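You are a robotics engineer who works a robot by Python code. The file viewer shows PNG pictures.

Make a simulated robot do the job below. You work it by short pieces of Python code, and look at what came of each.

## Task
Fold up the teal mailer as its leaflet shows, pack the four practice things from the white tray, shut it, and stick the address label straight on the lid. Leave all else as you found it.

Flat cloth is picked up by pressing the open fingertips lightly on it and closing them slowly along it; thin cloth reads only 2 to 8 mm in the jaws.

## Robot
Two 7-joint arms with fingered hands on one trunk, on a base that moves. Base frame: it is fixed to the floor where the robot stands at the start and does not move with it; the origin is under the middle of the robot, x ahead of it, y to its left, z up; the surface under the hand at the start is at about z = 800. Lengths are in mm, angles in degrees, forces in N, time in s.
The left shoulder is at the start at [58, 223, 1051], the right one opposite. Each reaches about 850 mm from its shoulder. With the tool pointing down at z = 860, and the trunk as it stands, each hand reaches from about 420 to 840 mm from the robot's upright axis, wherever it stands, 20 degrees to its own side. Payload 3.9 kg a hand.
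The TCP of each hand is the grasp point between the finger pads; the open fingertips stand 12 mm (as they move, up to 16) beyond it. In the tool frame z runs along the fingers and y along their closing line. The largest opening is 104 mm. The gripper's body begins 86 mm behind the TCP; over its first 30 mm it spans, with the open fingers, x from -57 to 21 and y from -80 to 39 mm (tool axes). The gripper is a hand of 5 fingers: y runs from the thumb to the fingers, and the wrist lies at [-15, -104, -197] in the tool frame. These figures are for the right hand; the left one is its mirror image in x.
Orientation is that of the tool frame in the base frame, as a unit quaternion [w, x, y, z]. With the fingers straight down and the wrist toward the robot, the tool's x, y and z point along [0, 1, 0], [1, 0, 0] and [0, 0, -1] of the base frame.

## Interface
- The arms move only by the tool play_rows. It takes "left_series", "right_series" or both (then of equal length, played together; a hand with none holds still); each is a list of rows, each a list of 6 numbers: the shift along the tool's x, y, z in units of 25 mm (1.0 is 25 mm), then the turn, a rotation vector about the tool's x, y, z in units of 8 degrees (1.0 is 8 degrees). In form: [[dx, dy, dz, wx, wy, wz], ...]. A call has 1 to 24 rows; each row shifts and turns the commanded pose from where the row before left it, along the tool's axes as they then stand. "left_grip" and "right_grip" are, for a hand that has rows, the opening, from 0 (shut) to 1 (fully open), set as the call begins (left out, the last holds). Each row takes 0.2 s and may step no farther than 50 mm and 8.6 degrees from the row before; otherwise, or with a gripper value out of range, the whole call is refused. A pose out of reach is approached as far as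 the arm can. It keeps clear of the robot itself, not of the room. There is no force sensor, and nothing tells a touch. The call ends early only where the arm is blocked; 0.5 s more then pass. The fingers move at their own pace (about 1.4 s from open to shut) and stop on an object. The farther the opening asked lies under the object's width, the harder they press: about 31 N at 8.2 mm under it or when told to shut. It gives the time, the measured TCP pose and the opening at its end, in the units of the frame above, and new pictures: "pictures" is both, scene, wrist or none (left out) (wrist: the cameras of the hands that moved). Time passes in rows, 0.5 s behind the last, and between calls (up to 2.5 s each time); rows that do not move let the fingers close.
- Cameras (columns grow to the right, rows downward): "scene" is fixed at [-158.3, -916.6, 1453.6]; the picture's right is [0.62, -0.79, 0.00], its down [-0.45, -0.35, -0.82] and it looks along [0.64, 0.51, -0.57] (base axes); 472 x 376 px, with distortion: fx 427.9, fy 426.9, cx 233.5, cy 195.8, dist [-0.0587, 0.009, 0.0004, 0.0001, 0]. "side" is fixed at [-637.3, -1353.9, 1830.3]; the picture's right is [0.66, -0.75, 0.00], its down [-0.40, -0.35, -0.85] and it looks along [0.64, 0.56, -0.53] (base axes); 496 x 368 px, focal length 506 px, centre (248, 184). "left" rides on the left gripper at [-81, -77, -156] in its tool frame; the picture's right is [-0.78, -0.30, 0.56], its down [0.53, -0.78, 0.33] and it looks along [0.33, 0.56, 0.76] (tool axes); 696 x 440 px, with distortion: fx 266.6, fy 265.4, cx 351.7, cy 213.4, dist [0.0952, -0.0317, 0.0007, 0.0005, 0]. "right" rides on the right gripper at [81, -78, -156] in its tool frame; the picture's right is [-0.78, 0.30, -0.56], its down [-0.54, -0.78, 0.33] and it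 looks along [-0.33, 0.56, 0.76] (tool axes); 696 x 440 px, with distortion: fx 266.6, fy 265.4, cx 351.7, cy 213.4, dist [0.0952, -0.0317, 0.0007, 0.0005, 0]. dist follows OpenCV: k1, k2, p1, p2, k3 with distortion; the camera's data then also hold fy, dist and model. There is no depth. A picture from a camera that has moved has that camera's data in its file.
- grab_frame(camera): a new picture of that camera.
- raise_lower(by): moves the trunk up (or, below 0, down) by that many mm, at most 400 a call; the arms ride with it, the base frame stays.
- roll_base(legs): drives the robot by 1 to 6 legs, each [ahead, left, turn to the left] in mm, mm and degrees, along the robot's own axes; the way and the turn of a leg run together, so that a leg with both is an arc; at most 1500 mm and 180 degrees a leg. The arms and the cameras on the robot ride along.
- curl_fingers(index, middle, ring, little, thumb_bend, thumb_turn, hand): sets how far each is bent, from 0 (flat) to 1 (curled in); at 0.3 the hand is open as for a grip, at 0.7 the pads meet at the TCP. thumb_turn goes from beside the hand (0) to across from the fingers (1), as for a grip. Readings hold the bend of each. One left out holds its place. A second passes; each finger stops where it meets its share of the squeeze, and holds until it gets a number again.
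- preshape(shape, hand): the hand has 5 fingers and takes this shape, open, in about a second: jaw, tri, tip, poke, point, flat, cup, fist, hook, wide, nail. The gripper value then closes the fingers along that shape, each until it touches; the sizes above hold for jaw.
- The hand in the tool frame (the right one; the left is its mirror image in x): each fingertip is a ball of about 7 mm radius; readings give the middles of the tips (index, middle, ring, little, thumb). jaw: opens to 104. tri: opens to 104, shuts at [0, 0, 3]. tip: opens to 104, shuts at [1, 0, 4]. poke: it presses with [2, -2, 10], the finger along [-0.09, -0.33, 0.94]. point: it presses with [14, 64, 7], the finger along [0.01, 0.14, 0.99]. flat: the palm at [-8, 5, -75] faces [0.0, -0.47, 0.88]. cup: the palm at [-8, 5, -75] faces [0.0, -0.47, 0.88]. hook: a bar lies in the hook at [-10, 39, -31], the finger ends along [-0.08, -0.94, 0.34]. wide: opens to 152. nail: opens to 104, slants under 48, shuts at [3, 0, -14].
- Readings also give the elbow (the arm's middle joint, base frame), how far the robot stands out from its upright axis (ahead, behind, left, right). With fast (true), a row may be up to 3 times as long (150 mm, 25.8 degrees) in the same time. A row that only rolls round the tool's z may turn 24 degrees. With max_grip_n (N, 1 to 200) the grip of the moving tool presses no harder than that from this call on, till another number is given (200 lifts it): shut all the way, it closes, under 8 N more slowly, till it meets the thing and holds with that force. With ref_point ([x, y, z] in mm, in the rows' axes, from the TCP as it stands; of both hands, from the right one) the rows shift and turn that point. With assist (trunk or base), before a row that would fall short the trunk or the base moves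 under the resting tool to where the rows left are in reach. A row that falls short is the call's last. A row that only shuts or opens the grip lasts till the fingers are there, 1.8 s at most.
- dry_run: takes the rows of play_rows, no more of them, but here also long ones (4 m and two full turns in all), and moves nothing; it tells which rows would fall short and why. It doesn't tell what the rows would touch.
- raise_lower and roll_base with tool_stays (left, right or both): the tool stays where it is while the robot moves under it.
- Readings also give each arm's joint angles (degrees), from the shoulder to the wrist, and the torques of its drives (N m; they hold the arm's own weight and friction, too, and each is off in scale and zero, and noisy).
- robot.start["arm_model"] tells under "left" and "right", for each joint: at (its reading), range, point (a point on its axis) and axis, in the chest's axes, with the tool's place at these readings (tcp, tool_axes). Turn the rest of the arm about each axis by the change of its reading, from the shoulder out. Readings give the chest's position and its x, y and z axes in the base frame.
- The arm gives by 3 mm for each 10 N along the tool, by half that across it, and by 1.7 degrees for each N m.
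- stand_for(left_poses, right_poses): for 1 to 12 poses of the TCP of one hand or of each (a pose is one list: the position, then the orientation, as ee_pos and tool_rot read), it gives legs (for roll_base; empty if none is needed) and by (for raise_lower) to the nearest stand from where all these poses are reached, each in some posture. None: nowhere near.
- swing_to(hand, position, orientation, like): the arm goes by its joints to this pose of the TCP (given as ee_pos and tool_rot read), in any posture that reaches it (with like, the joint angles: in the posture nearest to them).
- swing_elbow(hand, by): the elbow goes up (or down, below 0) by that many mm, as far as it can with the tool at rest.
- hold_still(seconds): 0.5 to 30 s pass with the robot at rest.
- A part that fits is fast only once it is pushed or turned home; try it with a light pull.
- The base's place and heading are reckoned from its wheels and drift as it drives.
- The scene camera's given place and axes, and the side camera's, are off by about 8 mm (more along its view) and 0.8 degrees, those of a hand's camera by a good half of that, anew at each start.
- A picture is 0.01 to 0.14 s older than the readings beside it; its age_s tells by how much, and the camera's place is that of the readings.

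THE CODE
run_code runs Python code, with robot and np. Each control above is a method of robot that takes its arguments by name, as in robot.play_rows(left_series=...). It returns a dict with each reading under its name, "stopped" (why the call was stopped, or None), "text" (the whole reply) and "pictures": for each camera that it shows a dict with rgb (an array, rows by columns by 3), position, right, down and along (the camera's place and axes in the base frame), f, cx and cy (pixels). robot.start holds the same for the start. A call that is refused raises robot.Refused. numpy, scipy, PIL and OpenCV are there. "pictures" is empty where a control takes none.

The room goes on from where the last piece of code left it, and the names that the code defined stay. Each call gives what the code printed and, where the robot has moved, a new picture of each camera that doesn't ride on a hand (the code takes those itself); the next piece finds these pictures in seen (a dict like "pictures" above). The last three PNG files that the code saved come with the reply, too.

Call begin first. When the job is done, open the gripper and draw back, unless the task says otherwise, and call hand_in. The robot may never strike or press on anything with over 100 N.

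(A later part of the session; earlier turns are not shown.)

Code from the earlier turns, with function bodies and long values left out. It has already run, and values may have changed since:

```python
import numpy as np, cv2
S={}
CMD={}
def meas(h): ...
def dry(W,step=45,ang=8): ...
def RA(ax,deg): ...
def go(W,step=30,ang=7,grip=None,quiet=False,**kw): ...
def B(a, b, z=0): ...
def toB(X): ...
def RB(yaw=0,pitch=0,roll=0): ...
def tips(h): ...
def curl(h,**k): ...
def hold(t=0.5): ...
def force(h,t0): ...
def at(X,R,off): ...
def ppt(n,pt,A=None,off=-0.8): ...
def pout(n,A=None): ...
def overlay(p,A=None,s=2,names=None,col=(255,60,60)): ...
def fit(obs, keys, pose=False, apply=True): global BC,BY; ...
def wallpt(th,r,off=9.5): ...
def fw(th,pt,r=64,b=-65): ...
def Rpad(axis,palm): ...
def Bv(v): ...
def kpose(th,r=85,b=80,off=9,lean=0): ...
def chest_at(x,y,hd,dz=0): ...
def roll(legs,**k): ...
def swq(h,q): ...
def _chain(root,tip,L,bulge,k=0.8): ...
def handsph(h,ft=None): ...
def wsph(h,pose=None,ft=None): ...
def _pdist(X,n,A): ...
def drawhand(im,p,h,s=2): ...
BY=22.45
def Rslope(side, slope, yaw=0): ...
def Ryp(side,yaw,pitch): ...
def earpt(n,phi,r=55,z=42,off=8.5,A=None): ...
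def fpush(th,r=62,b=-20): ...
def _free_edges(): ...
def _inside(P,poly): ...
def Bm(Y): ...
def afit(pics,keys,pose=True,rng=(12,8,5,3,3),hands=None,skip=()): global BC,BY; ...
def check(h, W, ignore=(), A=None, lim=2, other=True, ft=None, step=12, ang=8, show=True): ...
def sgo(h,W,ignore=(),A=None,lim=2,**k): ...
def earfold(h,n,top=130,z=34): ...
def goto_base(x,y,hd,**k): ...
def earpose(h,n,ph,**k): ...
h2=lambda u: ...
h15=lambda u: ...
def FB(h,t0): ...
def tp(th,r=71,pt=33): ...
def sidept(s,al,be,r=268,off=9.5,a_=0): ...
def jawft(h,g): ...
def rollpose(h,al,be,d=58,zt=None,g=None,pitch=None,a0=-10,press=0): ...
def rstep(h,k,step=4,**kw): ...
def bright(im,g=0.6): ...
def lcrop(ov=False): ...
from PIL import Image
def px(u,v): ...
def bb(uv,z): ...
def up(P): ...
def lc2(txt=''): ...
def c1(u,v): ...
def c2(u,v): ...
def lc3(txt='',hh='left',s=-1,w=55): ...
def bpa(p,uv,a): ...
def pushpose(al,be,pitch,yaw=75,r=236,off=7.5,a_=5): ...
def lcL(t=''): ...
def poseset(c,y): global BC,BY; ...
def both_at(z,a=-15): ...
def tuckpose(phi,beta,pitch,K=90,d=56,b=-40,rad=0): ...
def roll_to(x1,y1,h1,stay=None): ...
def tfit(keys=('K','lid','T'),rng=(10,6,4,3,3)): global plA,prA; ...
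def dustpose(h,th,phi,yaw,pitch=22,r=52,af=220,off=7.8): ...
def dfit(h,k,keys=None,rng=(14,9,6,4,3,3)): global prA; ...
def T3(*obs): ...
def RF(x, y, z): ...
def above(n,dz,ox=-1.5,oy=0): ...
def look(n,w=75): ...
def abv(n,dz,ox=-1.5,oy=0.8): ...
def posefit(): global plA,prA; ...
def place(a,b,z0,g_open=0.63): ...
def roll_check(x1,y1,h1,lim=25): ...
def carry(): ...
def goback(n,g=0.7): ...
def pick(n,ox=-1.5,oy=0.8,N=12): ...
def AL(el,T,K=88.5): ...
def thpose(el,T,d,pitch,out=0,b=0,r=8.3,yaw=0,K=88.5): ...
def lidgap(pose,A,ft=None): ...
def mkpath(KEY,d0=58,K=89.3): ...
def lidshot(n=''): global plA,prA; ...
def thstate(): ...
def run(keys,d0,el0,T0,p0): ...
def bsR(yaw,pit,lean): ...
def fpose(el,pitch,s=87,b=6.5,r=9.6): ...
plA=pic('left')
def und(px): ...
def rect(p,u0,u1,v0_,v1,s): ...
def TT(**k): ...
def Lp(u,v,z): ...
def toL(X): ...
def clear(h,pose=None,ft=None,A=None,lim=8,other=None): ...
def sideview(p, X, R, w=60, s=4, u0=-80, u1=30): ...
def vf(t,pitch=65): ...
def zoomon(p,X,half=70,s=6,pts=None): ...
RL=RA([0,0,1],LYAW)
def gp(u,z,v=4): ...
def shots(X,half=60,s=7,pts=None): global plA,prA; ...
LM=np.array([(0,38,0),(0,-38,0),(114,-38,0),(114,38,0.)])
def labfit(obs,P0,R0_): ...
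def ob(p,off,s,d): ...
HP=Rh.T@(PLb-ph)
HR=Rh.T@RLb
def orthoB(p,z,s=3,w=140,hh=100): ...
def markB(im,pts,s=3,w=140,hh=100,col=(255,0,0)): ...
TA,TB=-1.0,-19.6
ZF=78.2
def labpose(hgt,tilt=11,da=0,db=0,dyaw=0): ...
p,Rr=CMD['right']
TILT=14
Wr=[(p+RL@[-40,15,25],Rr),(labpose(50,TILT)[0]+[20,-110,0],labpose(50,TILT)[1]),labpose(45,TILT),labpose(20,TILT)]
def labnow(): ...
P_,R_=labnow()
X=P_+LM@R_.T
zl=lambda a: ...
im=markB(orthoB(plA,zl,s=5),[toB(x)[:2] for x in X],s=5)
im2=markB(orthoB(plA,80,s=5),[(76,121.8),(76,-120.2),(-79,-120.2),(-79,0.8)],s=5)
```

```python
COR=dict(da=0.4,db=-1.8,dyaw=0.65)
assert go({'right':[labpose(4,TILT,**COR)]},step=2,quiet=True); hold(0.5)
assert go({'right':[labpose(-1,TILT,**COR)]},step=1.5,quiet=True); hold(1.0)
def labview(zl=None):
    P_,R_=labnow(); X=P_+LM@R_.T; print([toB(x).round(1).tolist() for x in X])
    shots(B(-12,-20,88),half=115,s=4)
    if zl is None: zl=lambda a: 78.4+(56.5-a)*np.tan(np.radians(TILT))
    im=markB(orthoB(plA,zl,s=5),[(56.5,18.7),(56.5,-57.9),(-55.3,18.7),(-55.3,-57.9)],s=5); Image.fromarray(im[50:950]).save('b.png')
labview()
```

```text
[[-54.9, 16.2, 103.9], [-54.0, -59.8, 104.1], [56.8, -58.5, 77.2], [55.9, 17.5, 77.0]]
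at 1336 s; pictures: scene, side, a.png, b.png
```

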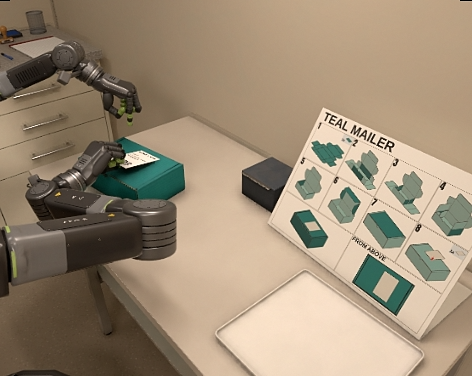

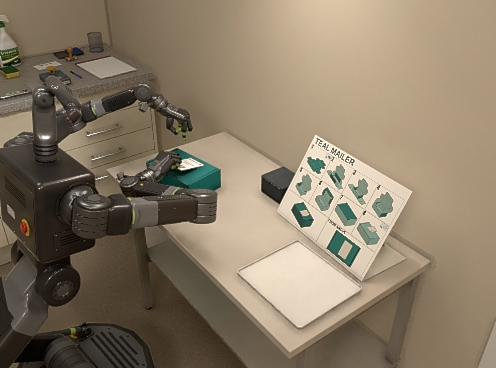

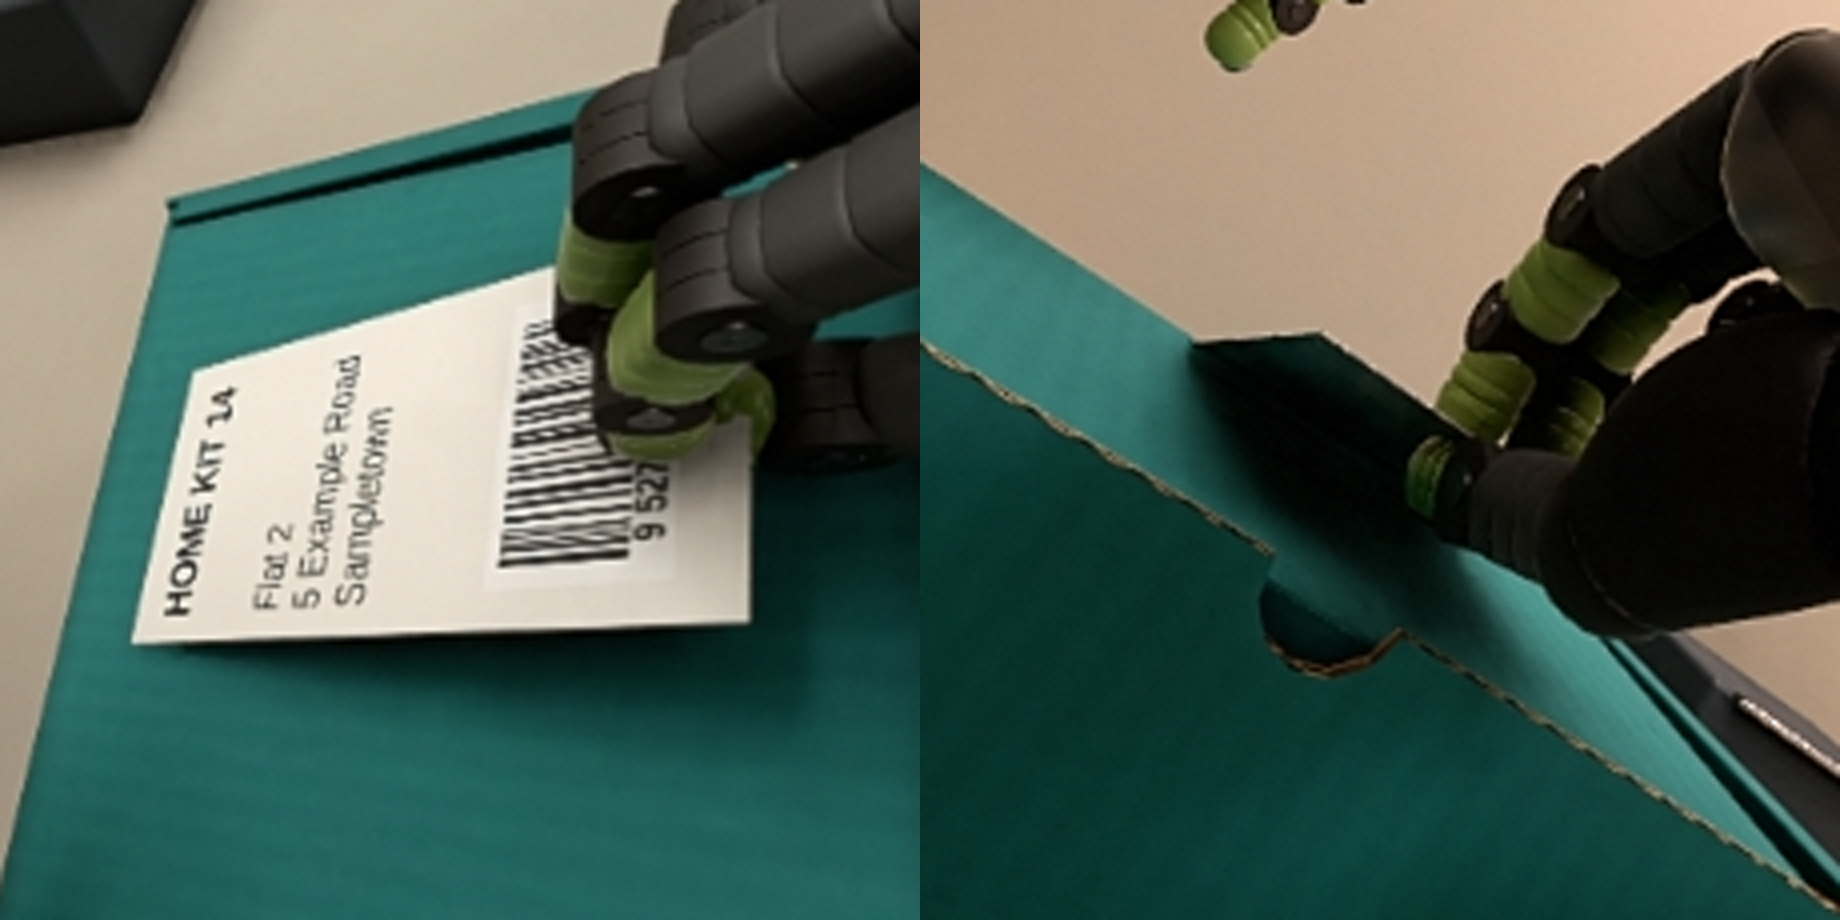

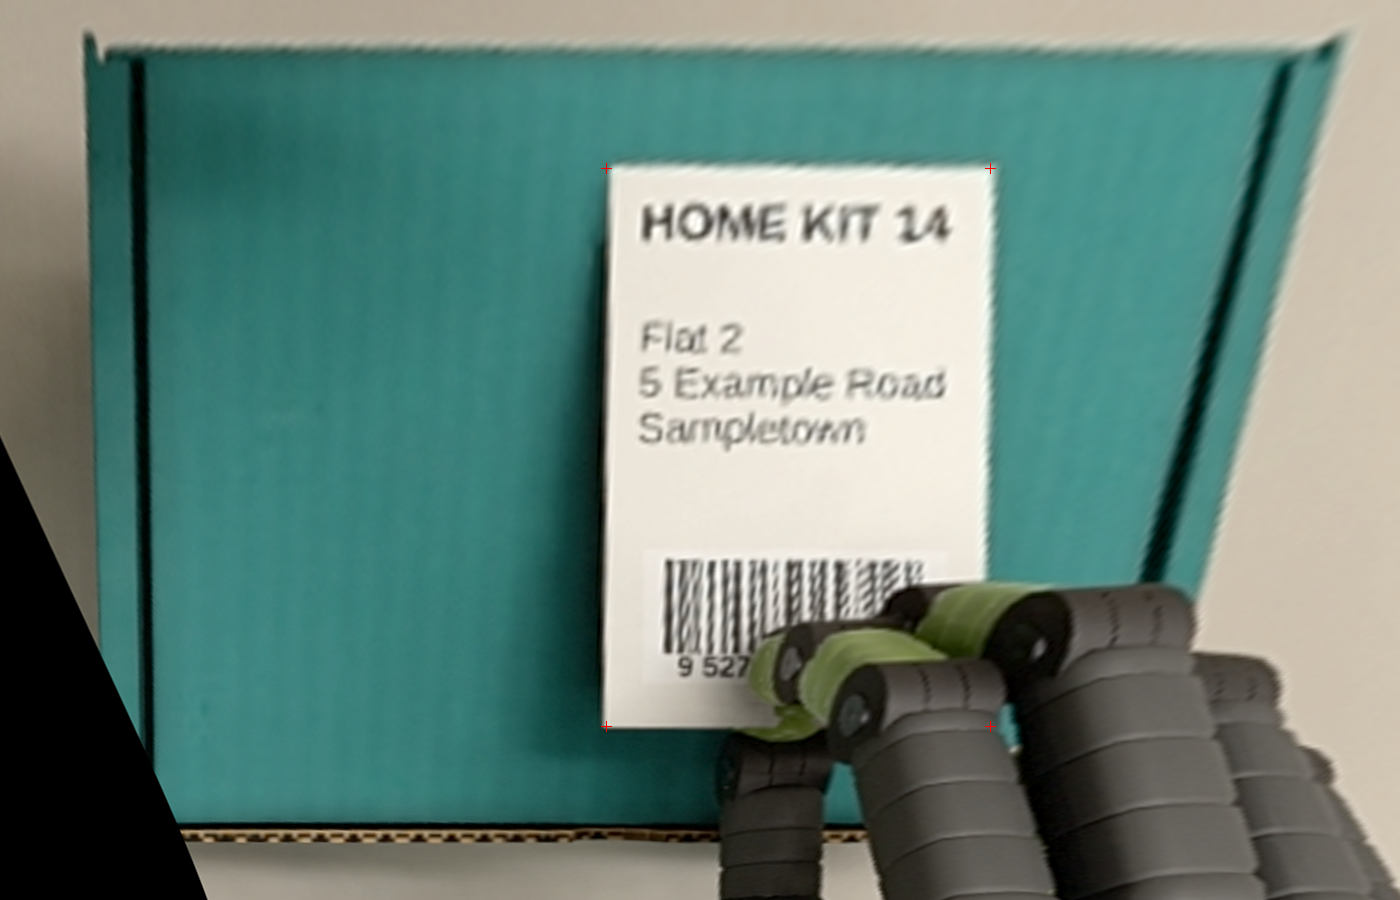

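```python
assert go({'right':[labpose(-2.5,TILT,**COR)]},step=1.5,quiet=True)
FK=np.array(S['left_fingertips'])[0]; print(FK)
RK=RB(-62,10)
def pk(a,b,z,R=None): return at(B(a,b,z),RK if R is None else R,FK)
def handgap(pl,pr=None):
    ol,ll=wsph('left',pl); orr,lr=wsph('right',pr)
    D=np.linalg.norm(ol[:,None,:3]-orr[None,:,:3],axis=2)-ol[:,None,3]-orr[None,:,3]; i,j=np.unravel_index(D.argmin(),D.shape); return round(D.min()),ll[i],lr[j]
for w in (pk(52,0,125),pk(49.5,-19.6,100),pk(49.5,-19.6,86)): print(handgap(w),clear('left',w,lim=10))
print(dry({'left':[pk(52,0,125),pk(49.5,-19.6,86)]})[:60])
sgo('left',[pk(52,0,125),pk(49.5,-19.6,98)],step=10,lim=5); hold(0.7); tql=np.array(S['left_joint torques'])
for z in (94,92,90,88.5,87,85.5,84):
    assert go({'left':[pk(49.5,-19.6,z)]},step=2,quiet=True); f=force('left',tql); t=toB(tips('left')[0])
    print(z,f.round(1),t.round(1))
    if f[2]>2.0: break
labview()
```

```text
[-2.4  0.8  3.1]
(78, 'thumb2', 'middle2') 
(63, 'thumb1', 'index2') 
(56, 'cam', 'index1') lid:index3:1
every row is in reach
left fingertips at the last pose, as n
left: p=[473.7 -83.2 904.8] err=[-1.8  0.9  2.4] rot_err=[ 0.   0.1 -0.1] gap=0.0 q=[89, 33, -67, 82, 89, -59, -14] elb=[212, 255, 1009]
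94 [-0.9  0.9  0.9] [ 48.6 -18.9  94.8]
92 [ 0.7  0.2 -0.1] [ 49.4 -19.9  93.4]
90 [ 0.6  0.6 -0.3] [ 47.9 -18.7  91.2]
88.5 [-0.1  1.   0.2] [ 48.7 -18.   88.2]
87 [1.  0.1 1.5] [ 47.7 -19.3  88.8]
85.5 [ 0.9 -0.2  2.7] [ 47.4 -18.9  88.4]
[[-57.6, 14.7, 102.6], [-56.7, -61.2, 102.7], [54.1, -59.9, 75.8], [53.1, 16.1, 75.7]]
at 1344 s; pictures: scene, side, a.png, b.png
```

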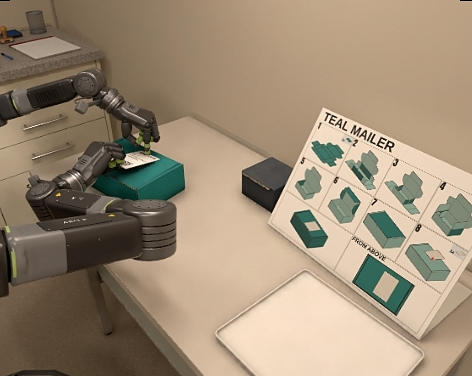

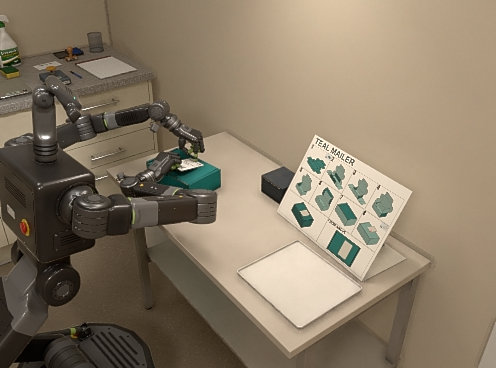

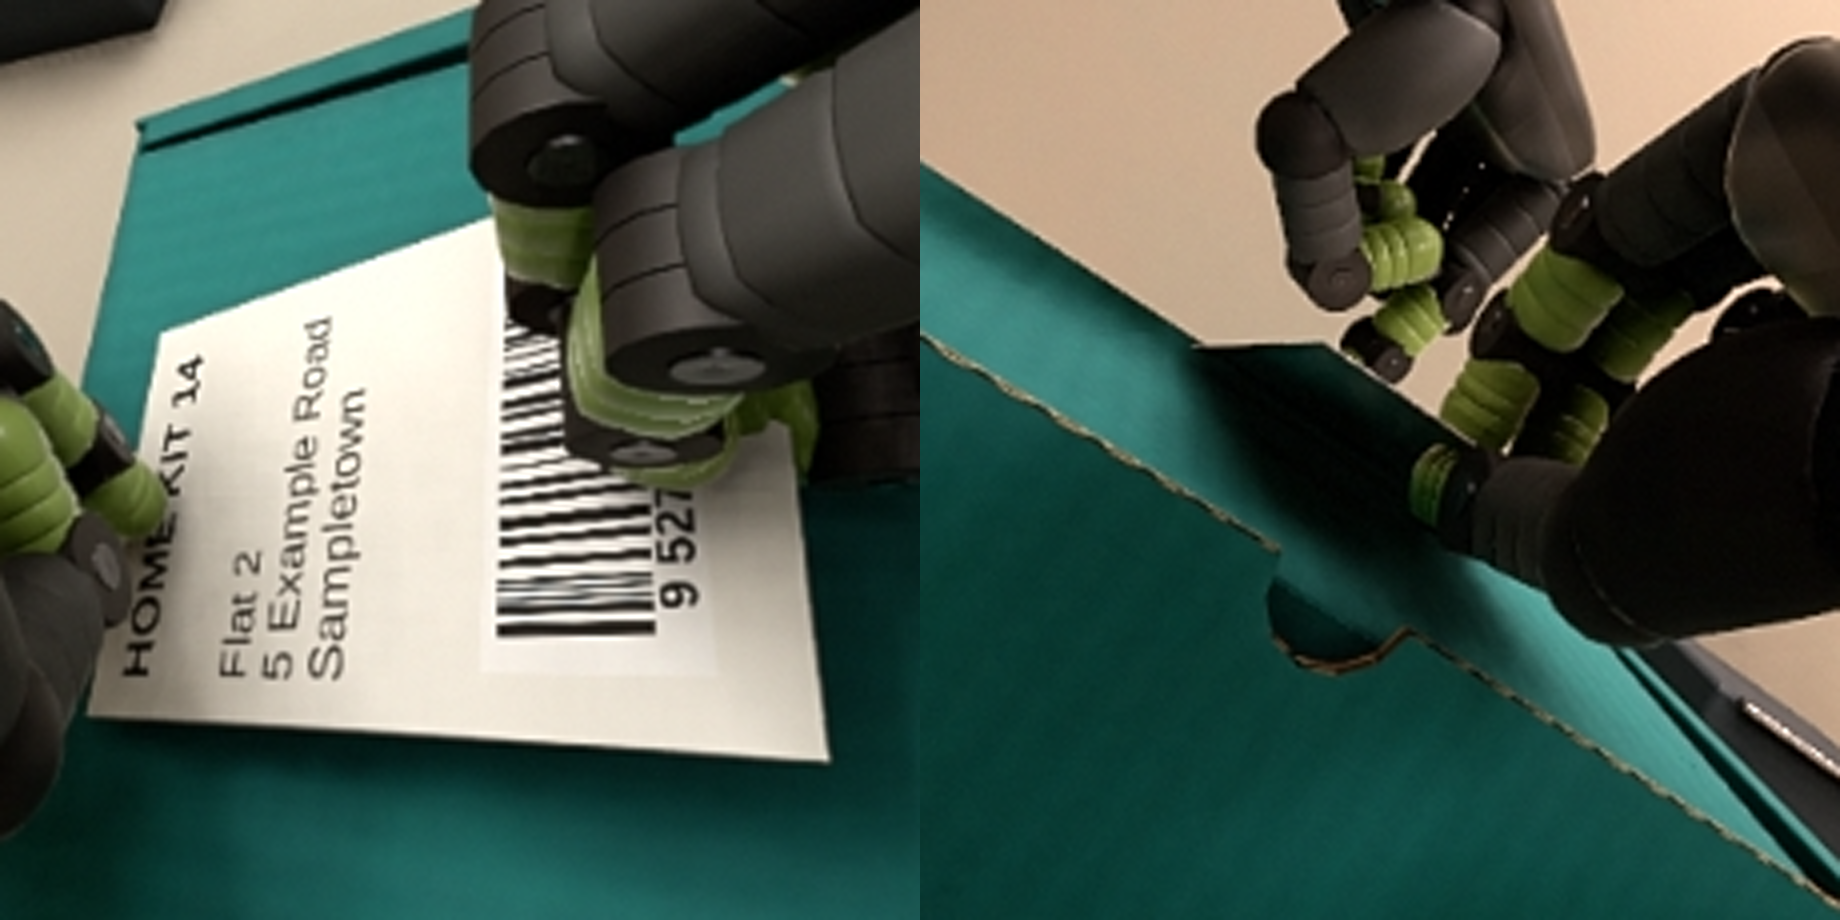

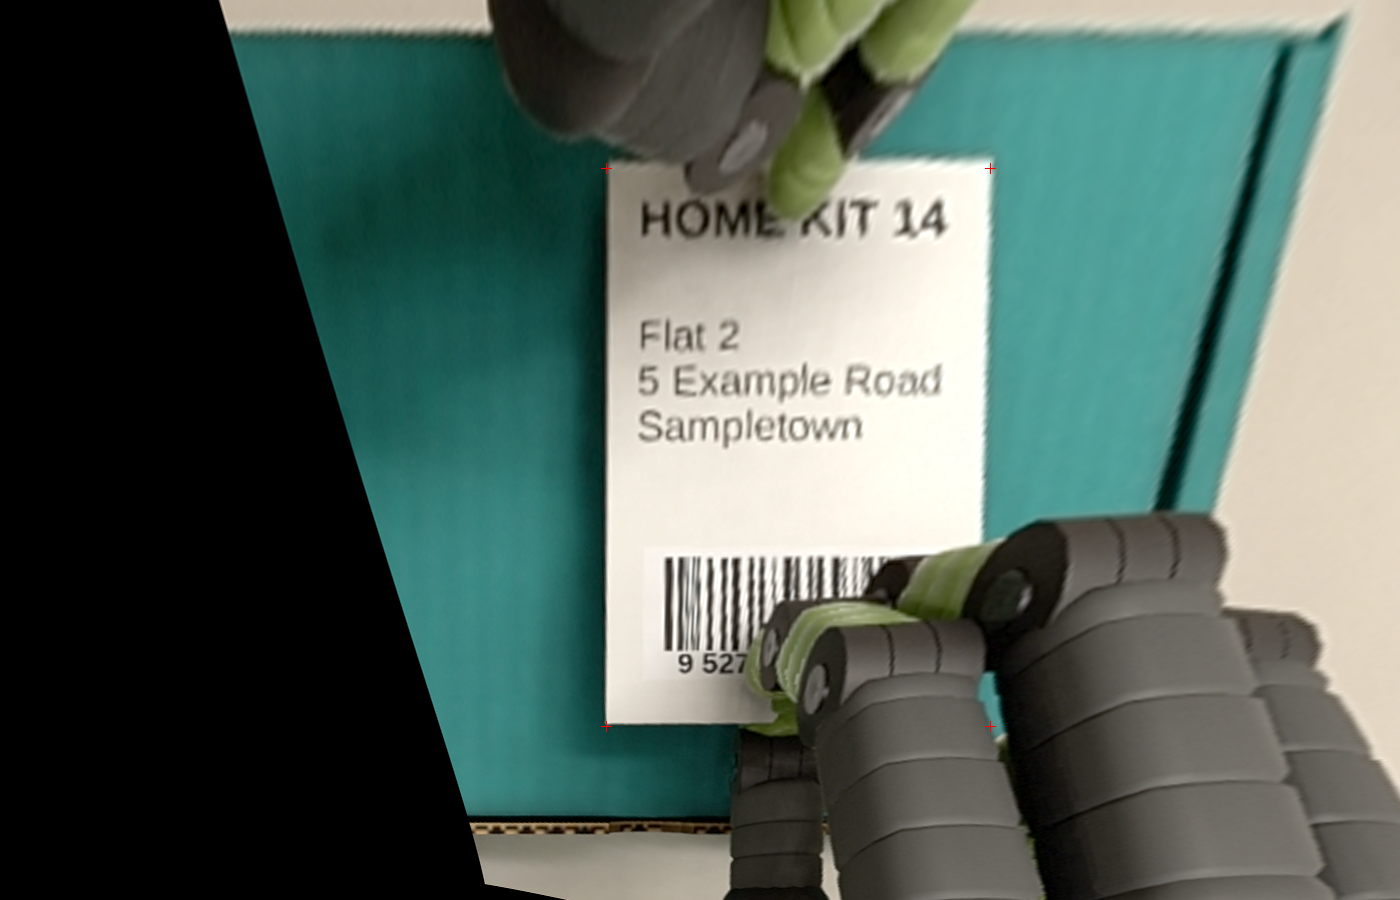

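```python
print([toB(t).round(1).tolist() for t in tips('right')[[0,1,4]]])
curl('right',thumb_bend=0.625); hold(0.7); print([toB(t).round(1).tolist() for t in tips('right')[[0,1,4]]],force('left',tql).round(1))
labview(); Image.open('b.png').save('c.png')
curl('right',index=0.55,middle=0.55); hold(1.2); print([toB(t).round(1).tolist() for t in tips('right')[[0,1,4]]],force('left',tql).round(1))
labview(lambda a: 78.4+(56.5-a)*np.tan(np.radians(11)))
```

```text
[[-46.2, -17.5, 104.5], [-47.4, -32.3, 106.7], [-43.6, -22.2, 92.0]]
[[-46.6, -17.3, 104.8], [-44.4, -32.3, 106.8], [-47.0, -23.6, 86.4]] [ 2.  -1.2  1.8]
[[-57.3, 14.6, 102.3], [-56.6, -61.4, 102.5], [54.1, -60.5, 75.5], [53.5, 15.5, 75.3]]
[[-23.9, -13.9, 126.3], [-22.3, -30.9, 128.2], [-47.1, -23.4, 86.4]] [ 0.8 -0.7  2.4]
[[-57.4, 14.8, 102.3], [-56.7, -61.2, 102.5], [54.0, -60.3, 75.5], [53.4, 15.7, 75.3]]
at 1348 s; pictures: scene, side, c.png, a.png, b.png
```

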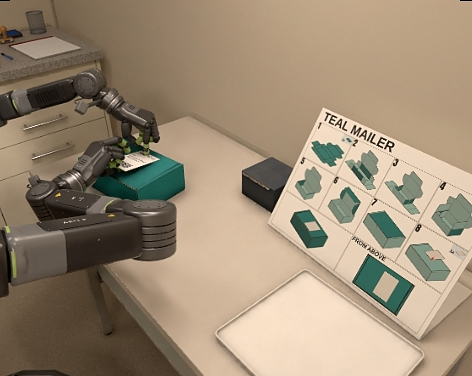

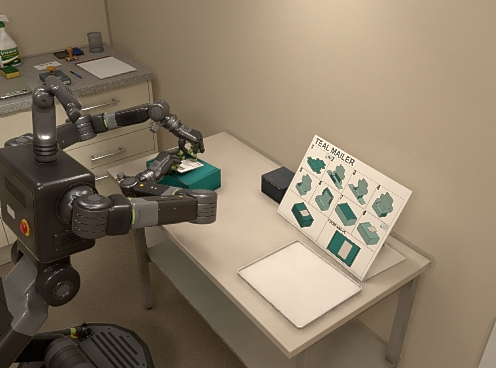

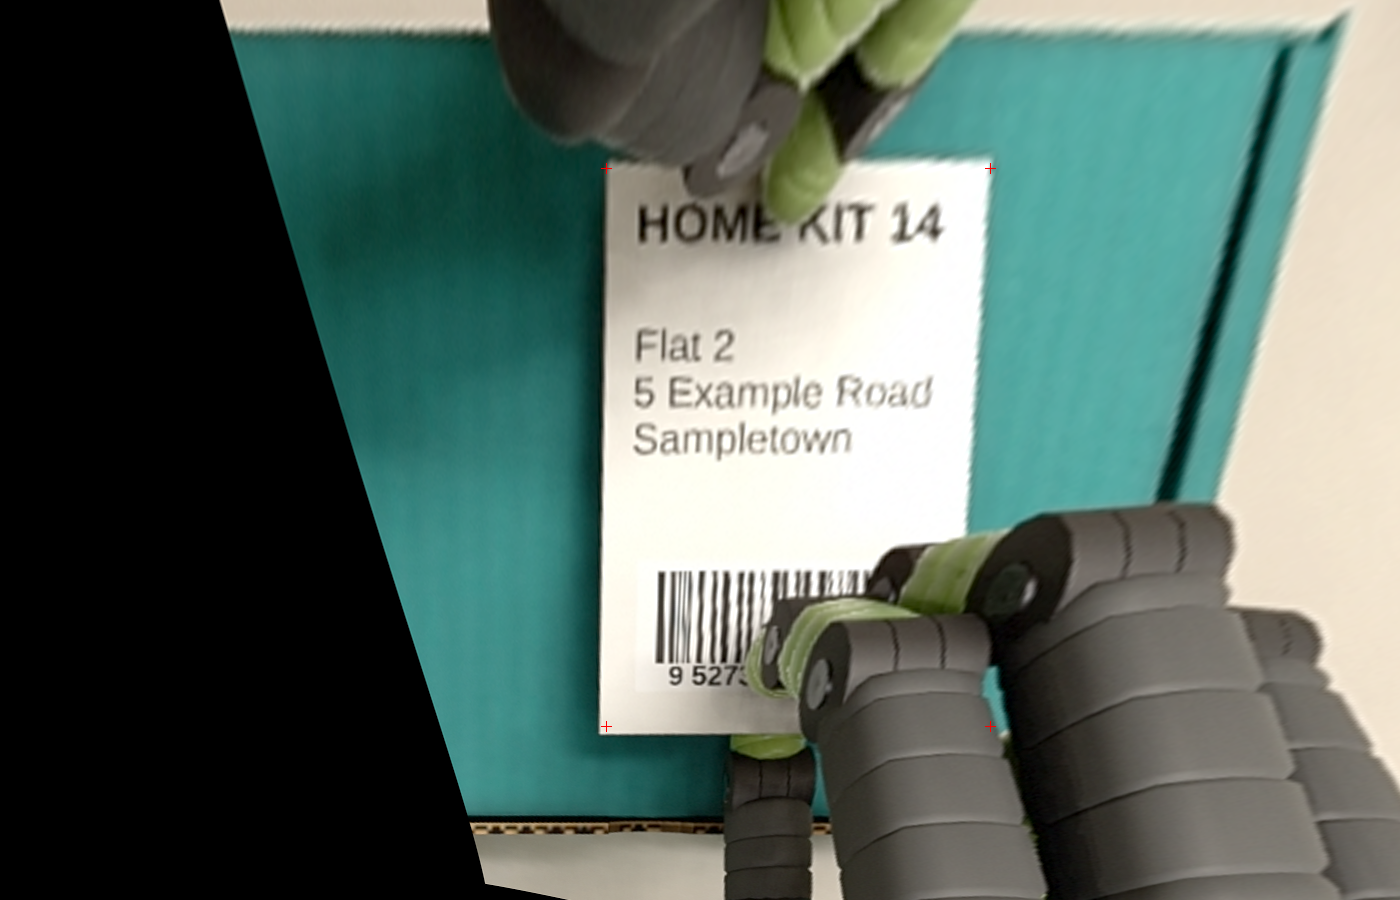

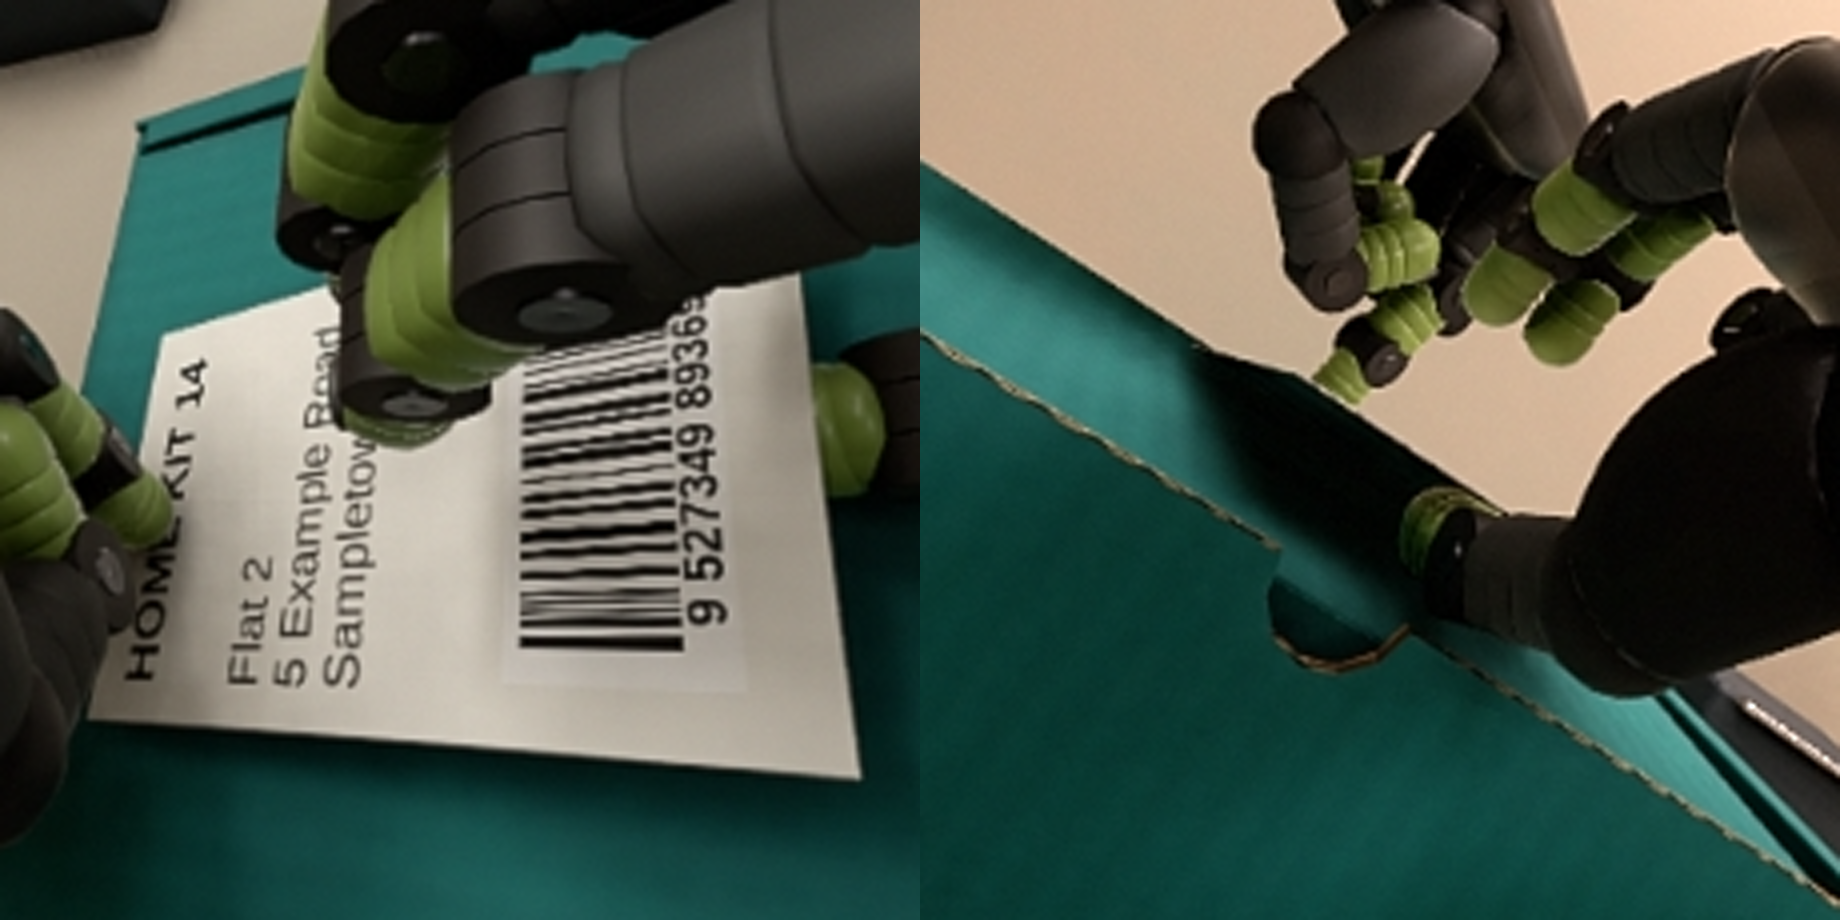

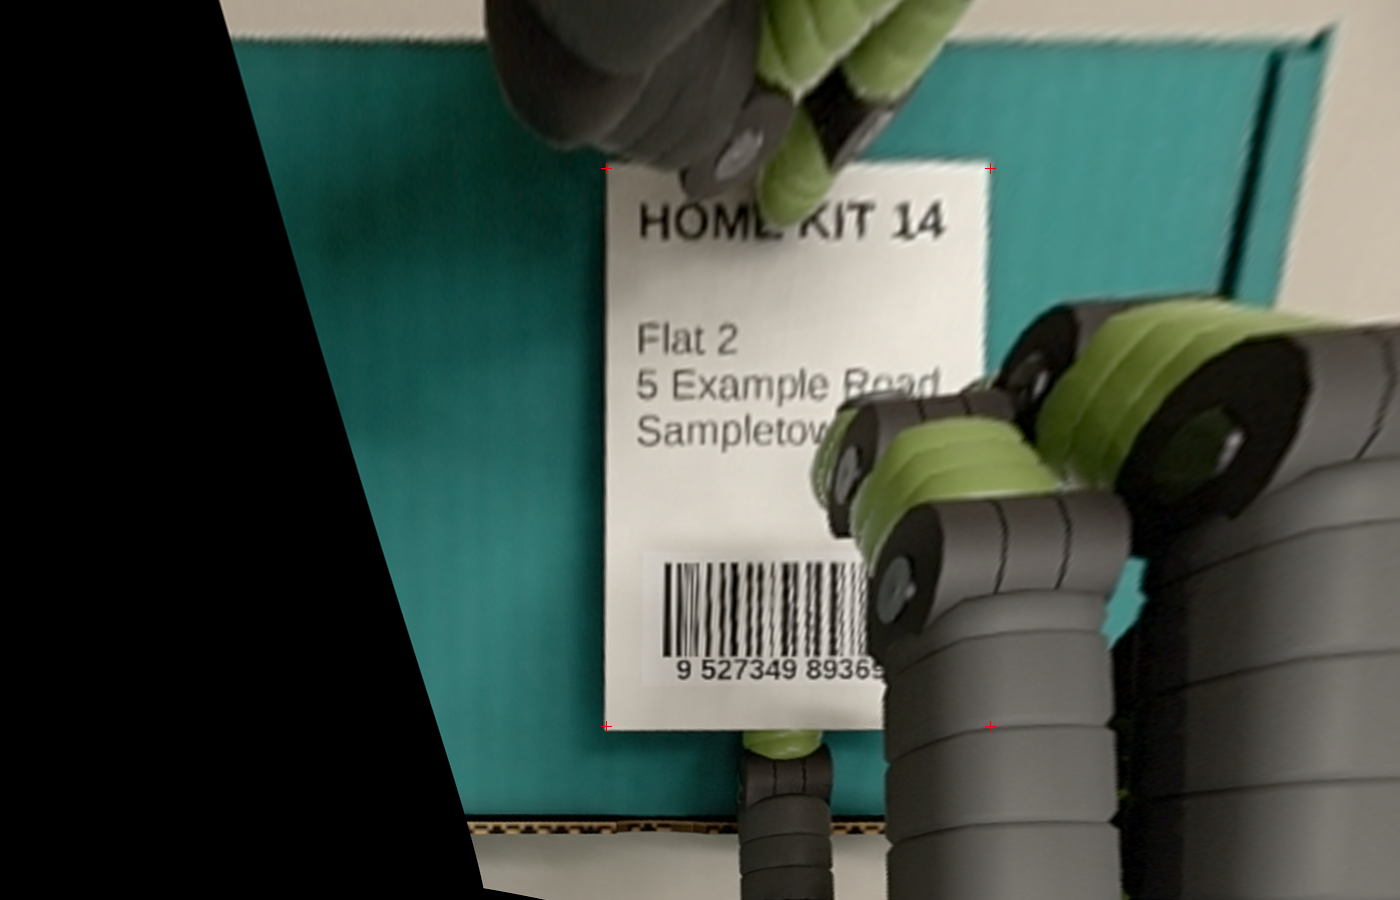

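```python
p,Rr=CMD['right']; ea=B(1,0,0)-B(0,0,0)
assert go({'right':[(p+[0,1.5,3.5],Rr),(p+[0,2,3.5]-12*ea,Rr),(p+[0,2,4.5]-26*ea,Rr)]},step=2,quiet=True); hold(0.7)
print([toB(t).round(1).tolist() for t in tips('right')[[0,1,4]]],force('left',tql).round(1),toB(tips('left')[0]).round(1))
zlid=lambda a: 76.6+a*0.03
labview(zlid)
```

```text
[[-48.4, -11.4, 132.2], [-46.9, -28.3, 134.1], [-71.0, -21.1, 93.7]] [ 0.5 -0.4  0.1] [ 48.3 -19.4  86.8]
[[-82.0, 17.3, 108.2], [-81.3, -58.6, 108.4], [29.5, -57.7, 81.4], [28.8, 18.3, 81.2]]
at 1352 s; pictures: scene, side, a.png, b.png
```

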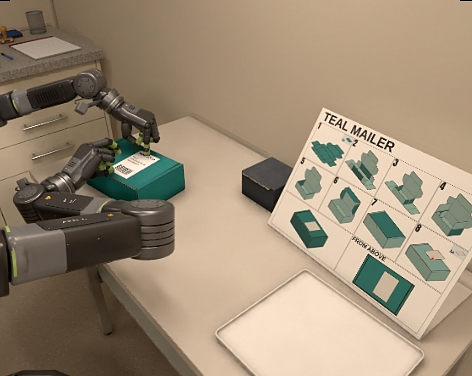

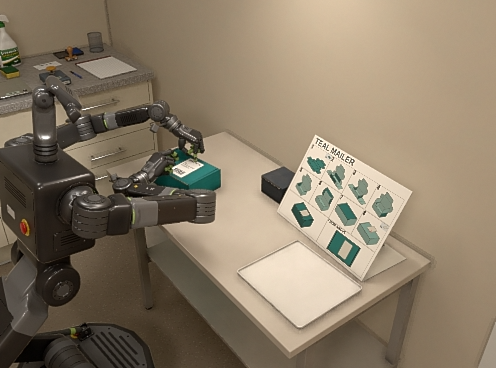

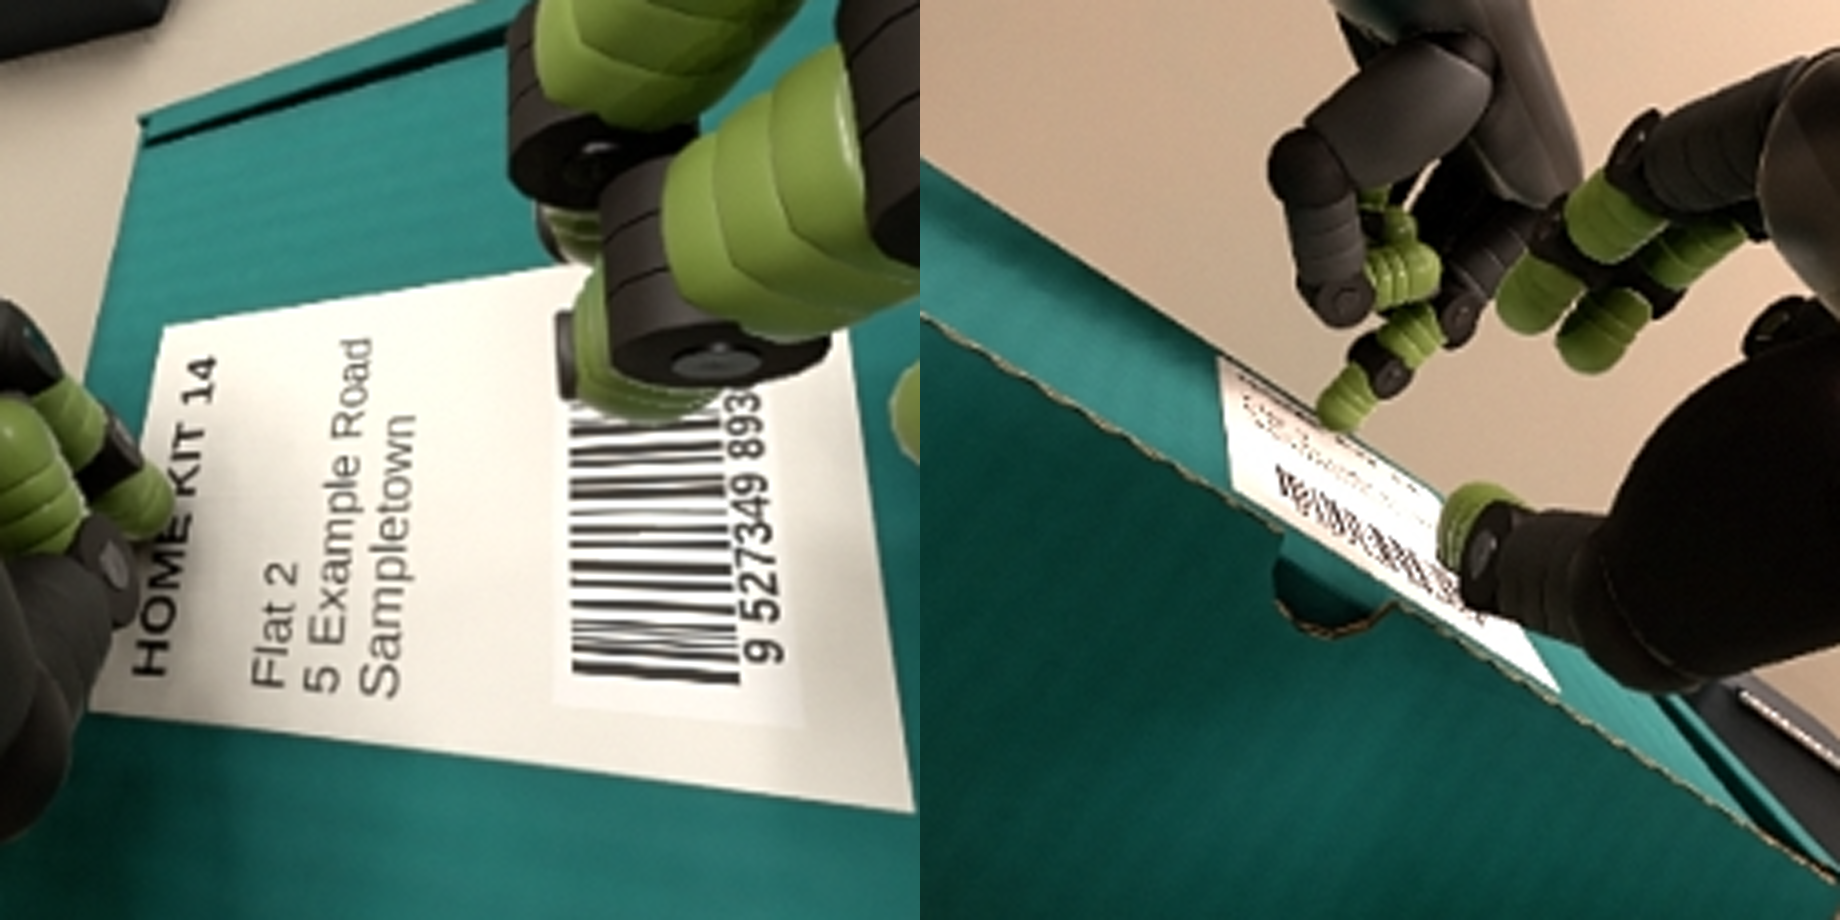

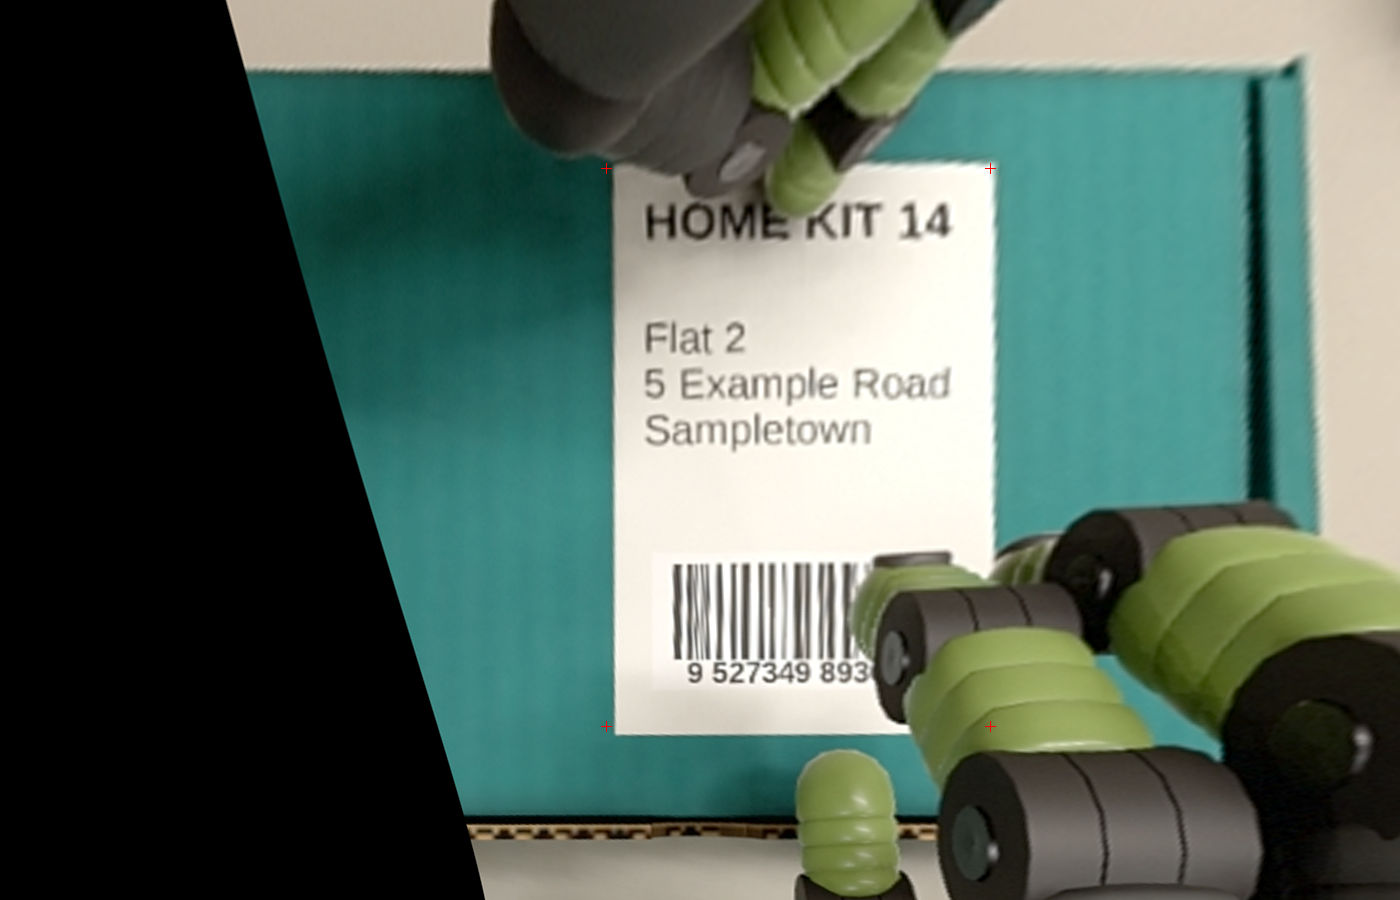

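```python
p,Rr=CMD['right']
Wb=[(p-25*ea+[0,-5,20],Rr),(B(-85,-120,175),RB(0,40))]; print(dry({'right':Wb})[:60]); sgo('right',Wb,step=12,lim=2)
def press(a,b,F=10,zup=99,t=0.8):
    assert go({'left':[pk(a,b,zup)]},step=12,quiet=True); hold(0.5); t0=np.array(S['left_joint torques']); z0=76.6+0.03*a+8
    for z in np.r_[z0+2,z0-2,np.arange(z0-5,z0-20,-2.)]:
        assert go({'left':[pk(a,b,z)]},step=4,quiet=True); f=force('left',t0); tp=toB(tips('left')[0])
        if f[2]>F: break
    hold(t); print((a,b),'z',round(z,1),force('left',t0).round(1),tp.round(1),np.array(S['left_fingertips'])[0].round(1))
    assert go({'left':[pk(a,b,zup)]},step=5,quiet=True)
assert go({'left':[pk(49.5,-19.6,99)]},step=4,quiet=True)
press(0,-20,F=10)
labview(zlid)
```

```text
every row is in reach
right fingertips at the last pose, as 
right: p=[ 339.3 -187.8  977.2] err=[-1.6  0.9  0.7] rot_err=[ 0.1 -0.5  0.1] gap=30.8 q=[86, 29, -75, 138, 7, -106, 78] elb=[183, -495, 984]
(0, -20) z 75.6 [ 0.6  0.  13.1] [ -1.  -19.4  84. ] [-1.6  0.5  3.4]
[[-101.7, -81.4, 179.9], [-106.2, -157.3, 177.4], [-12.0, -160.7, 113.3], [-7.5, -84.9, 115.7]]
at 1364 s; pictures: scene, side, a.png, b.png
```

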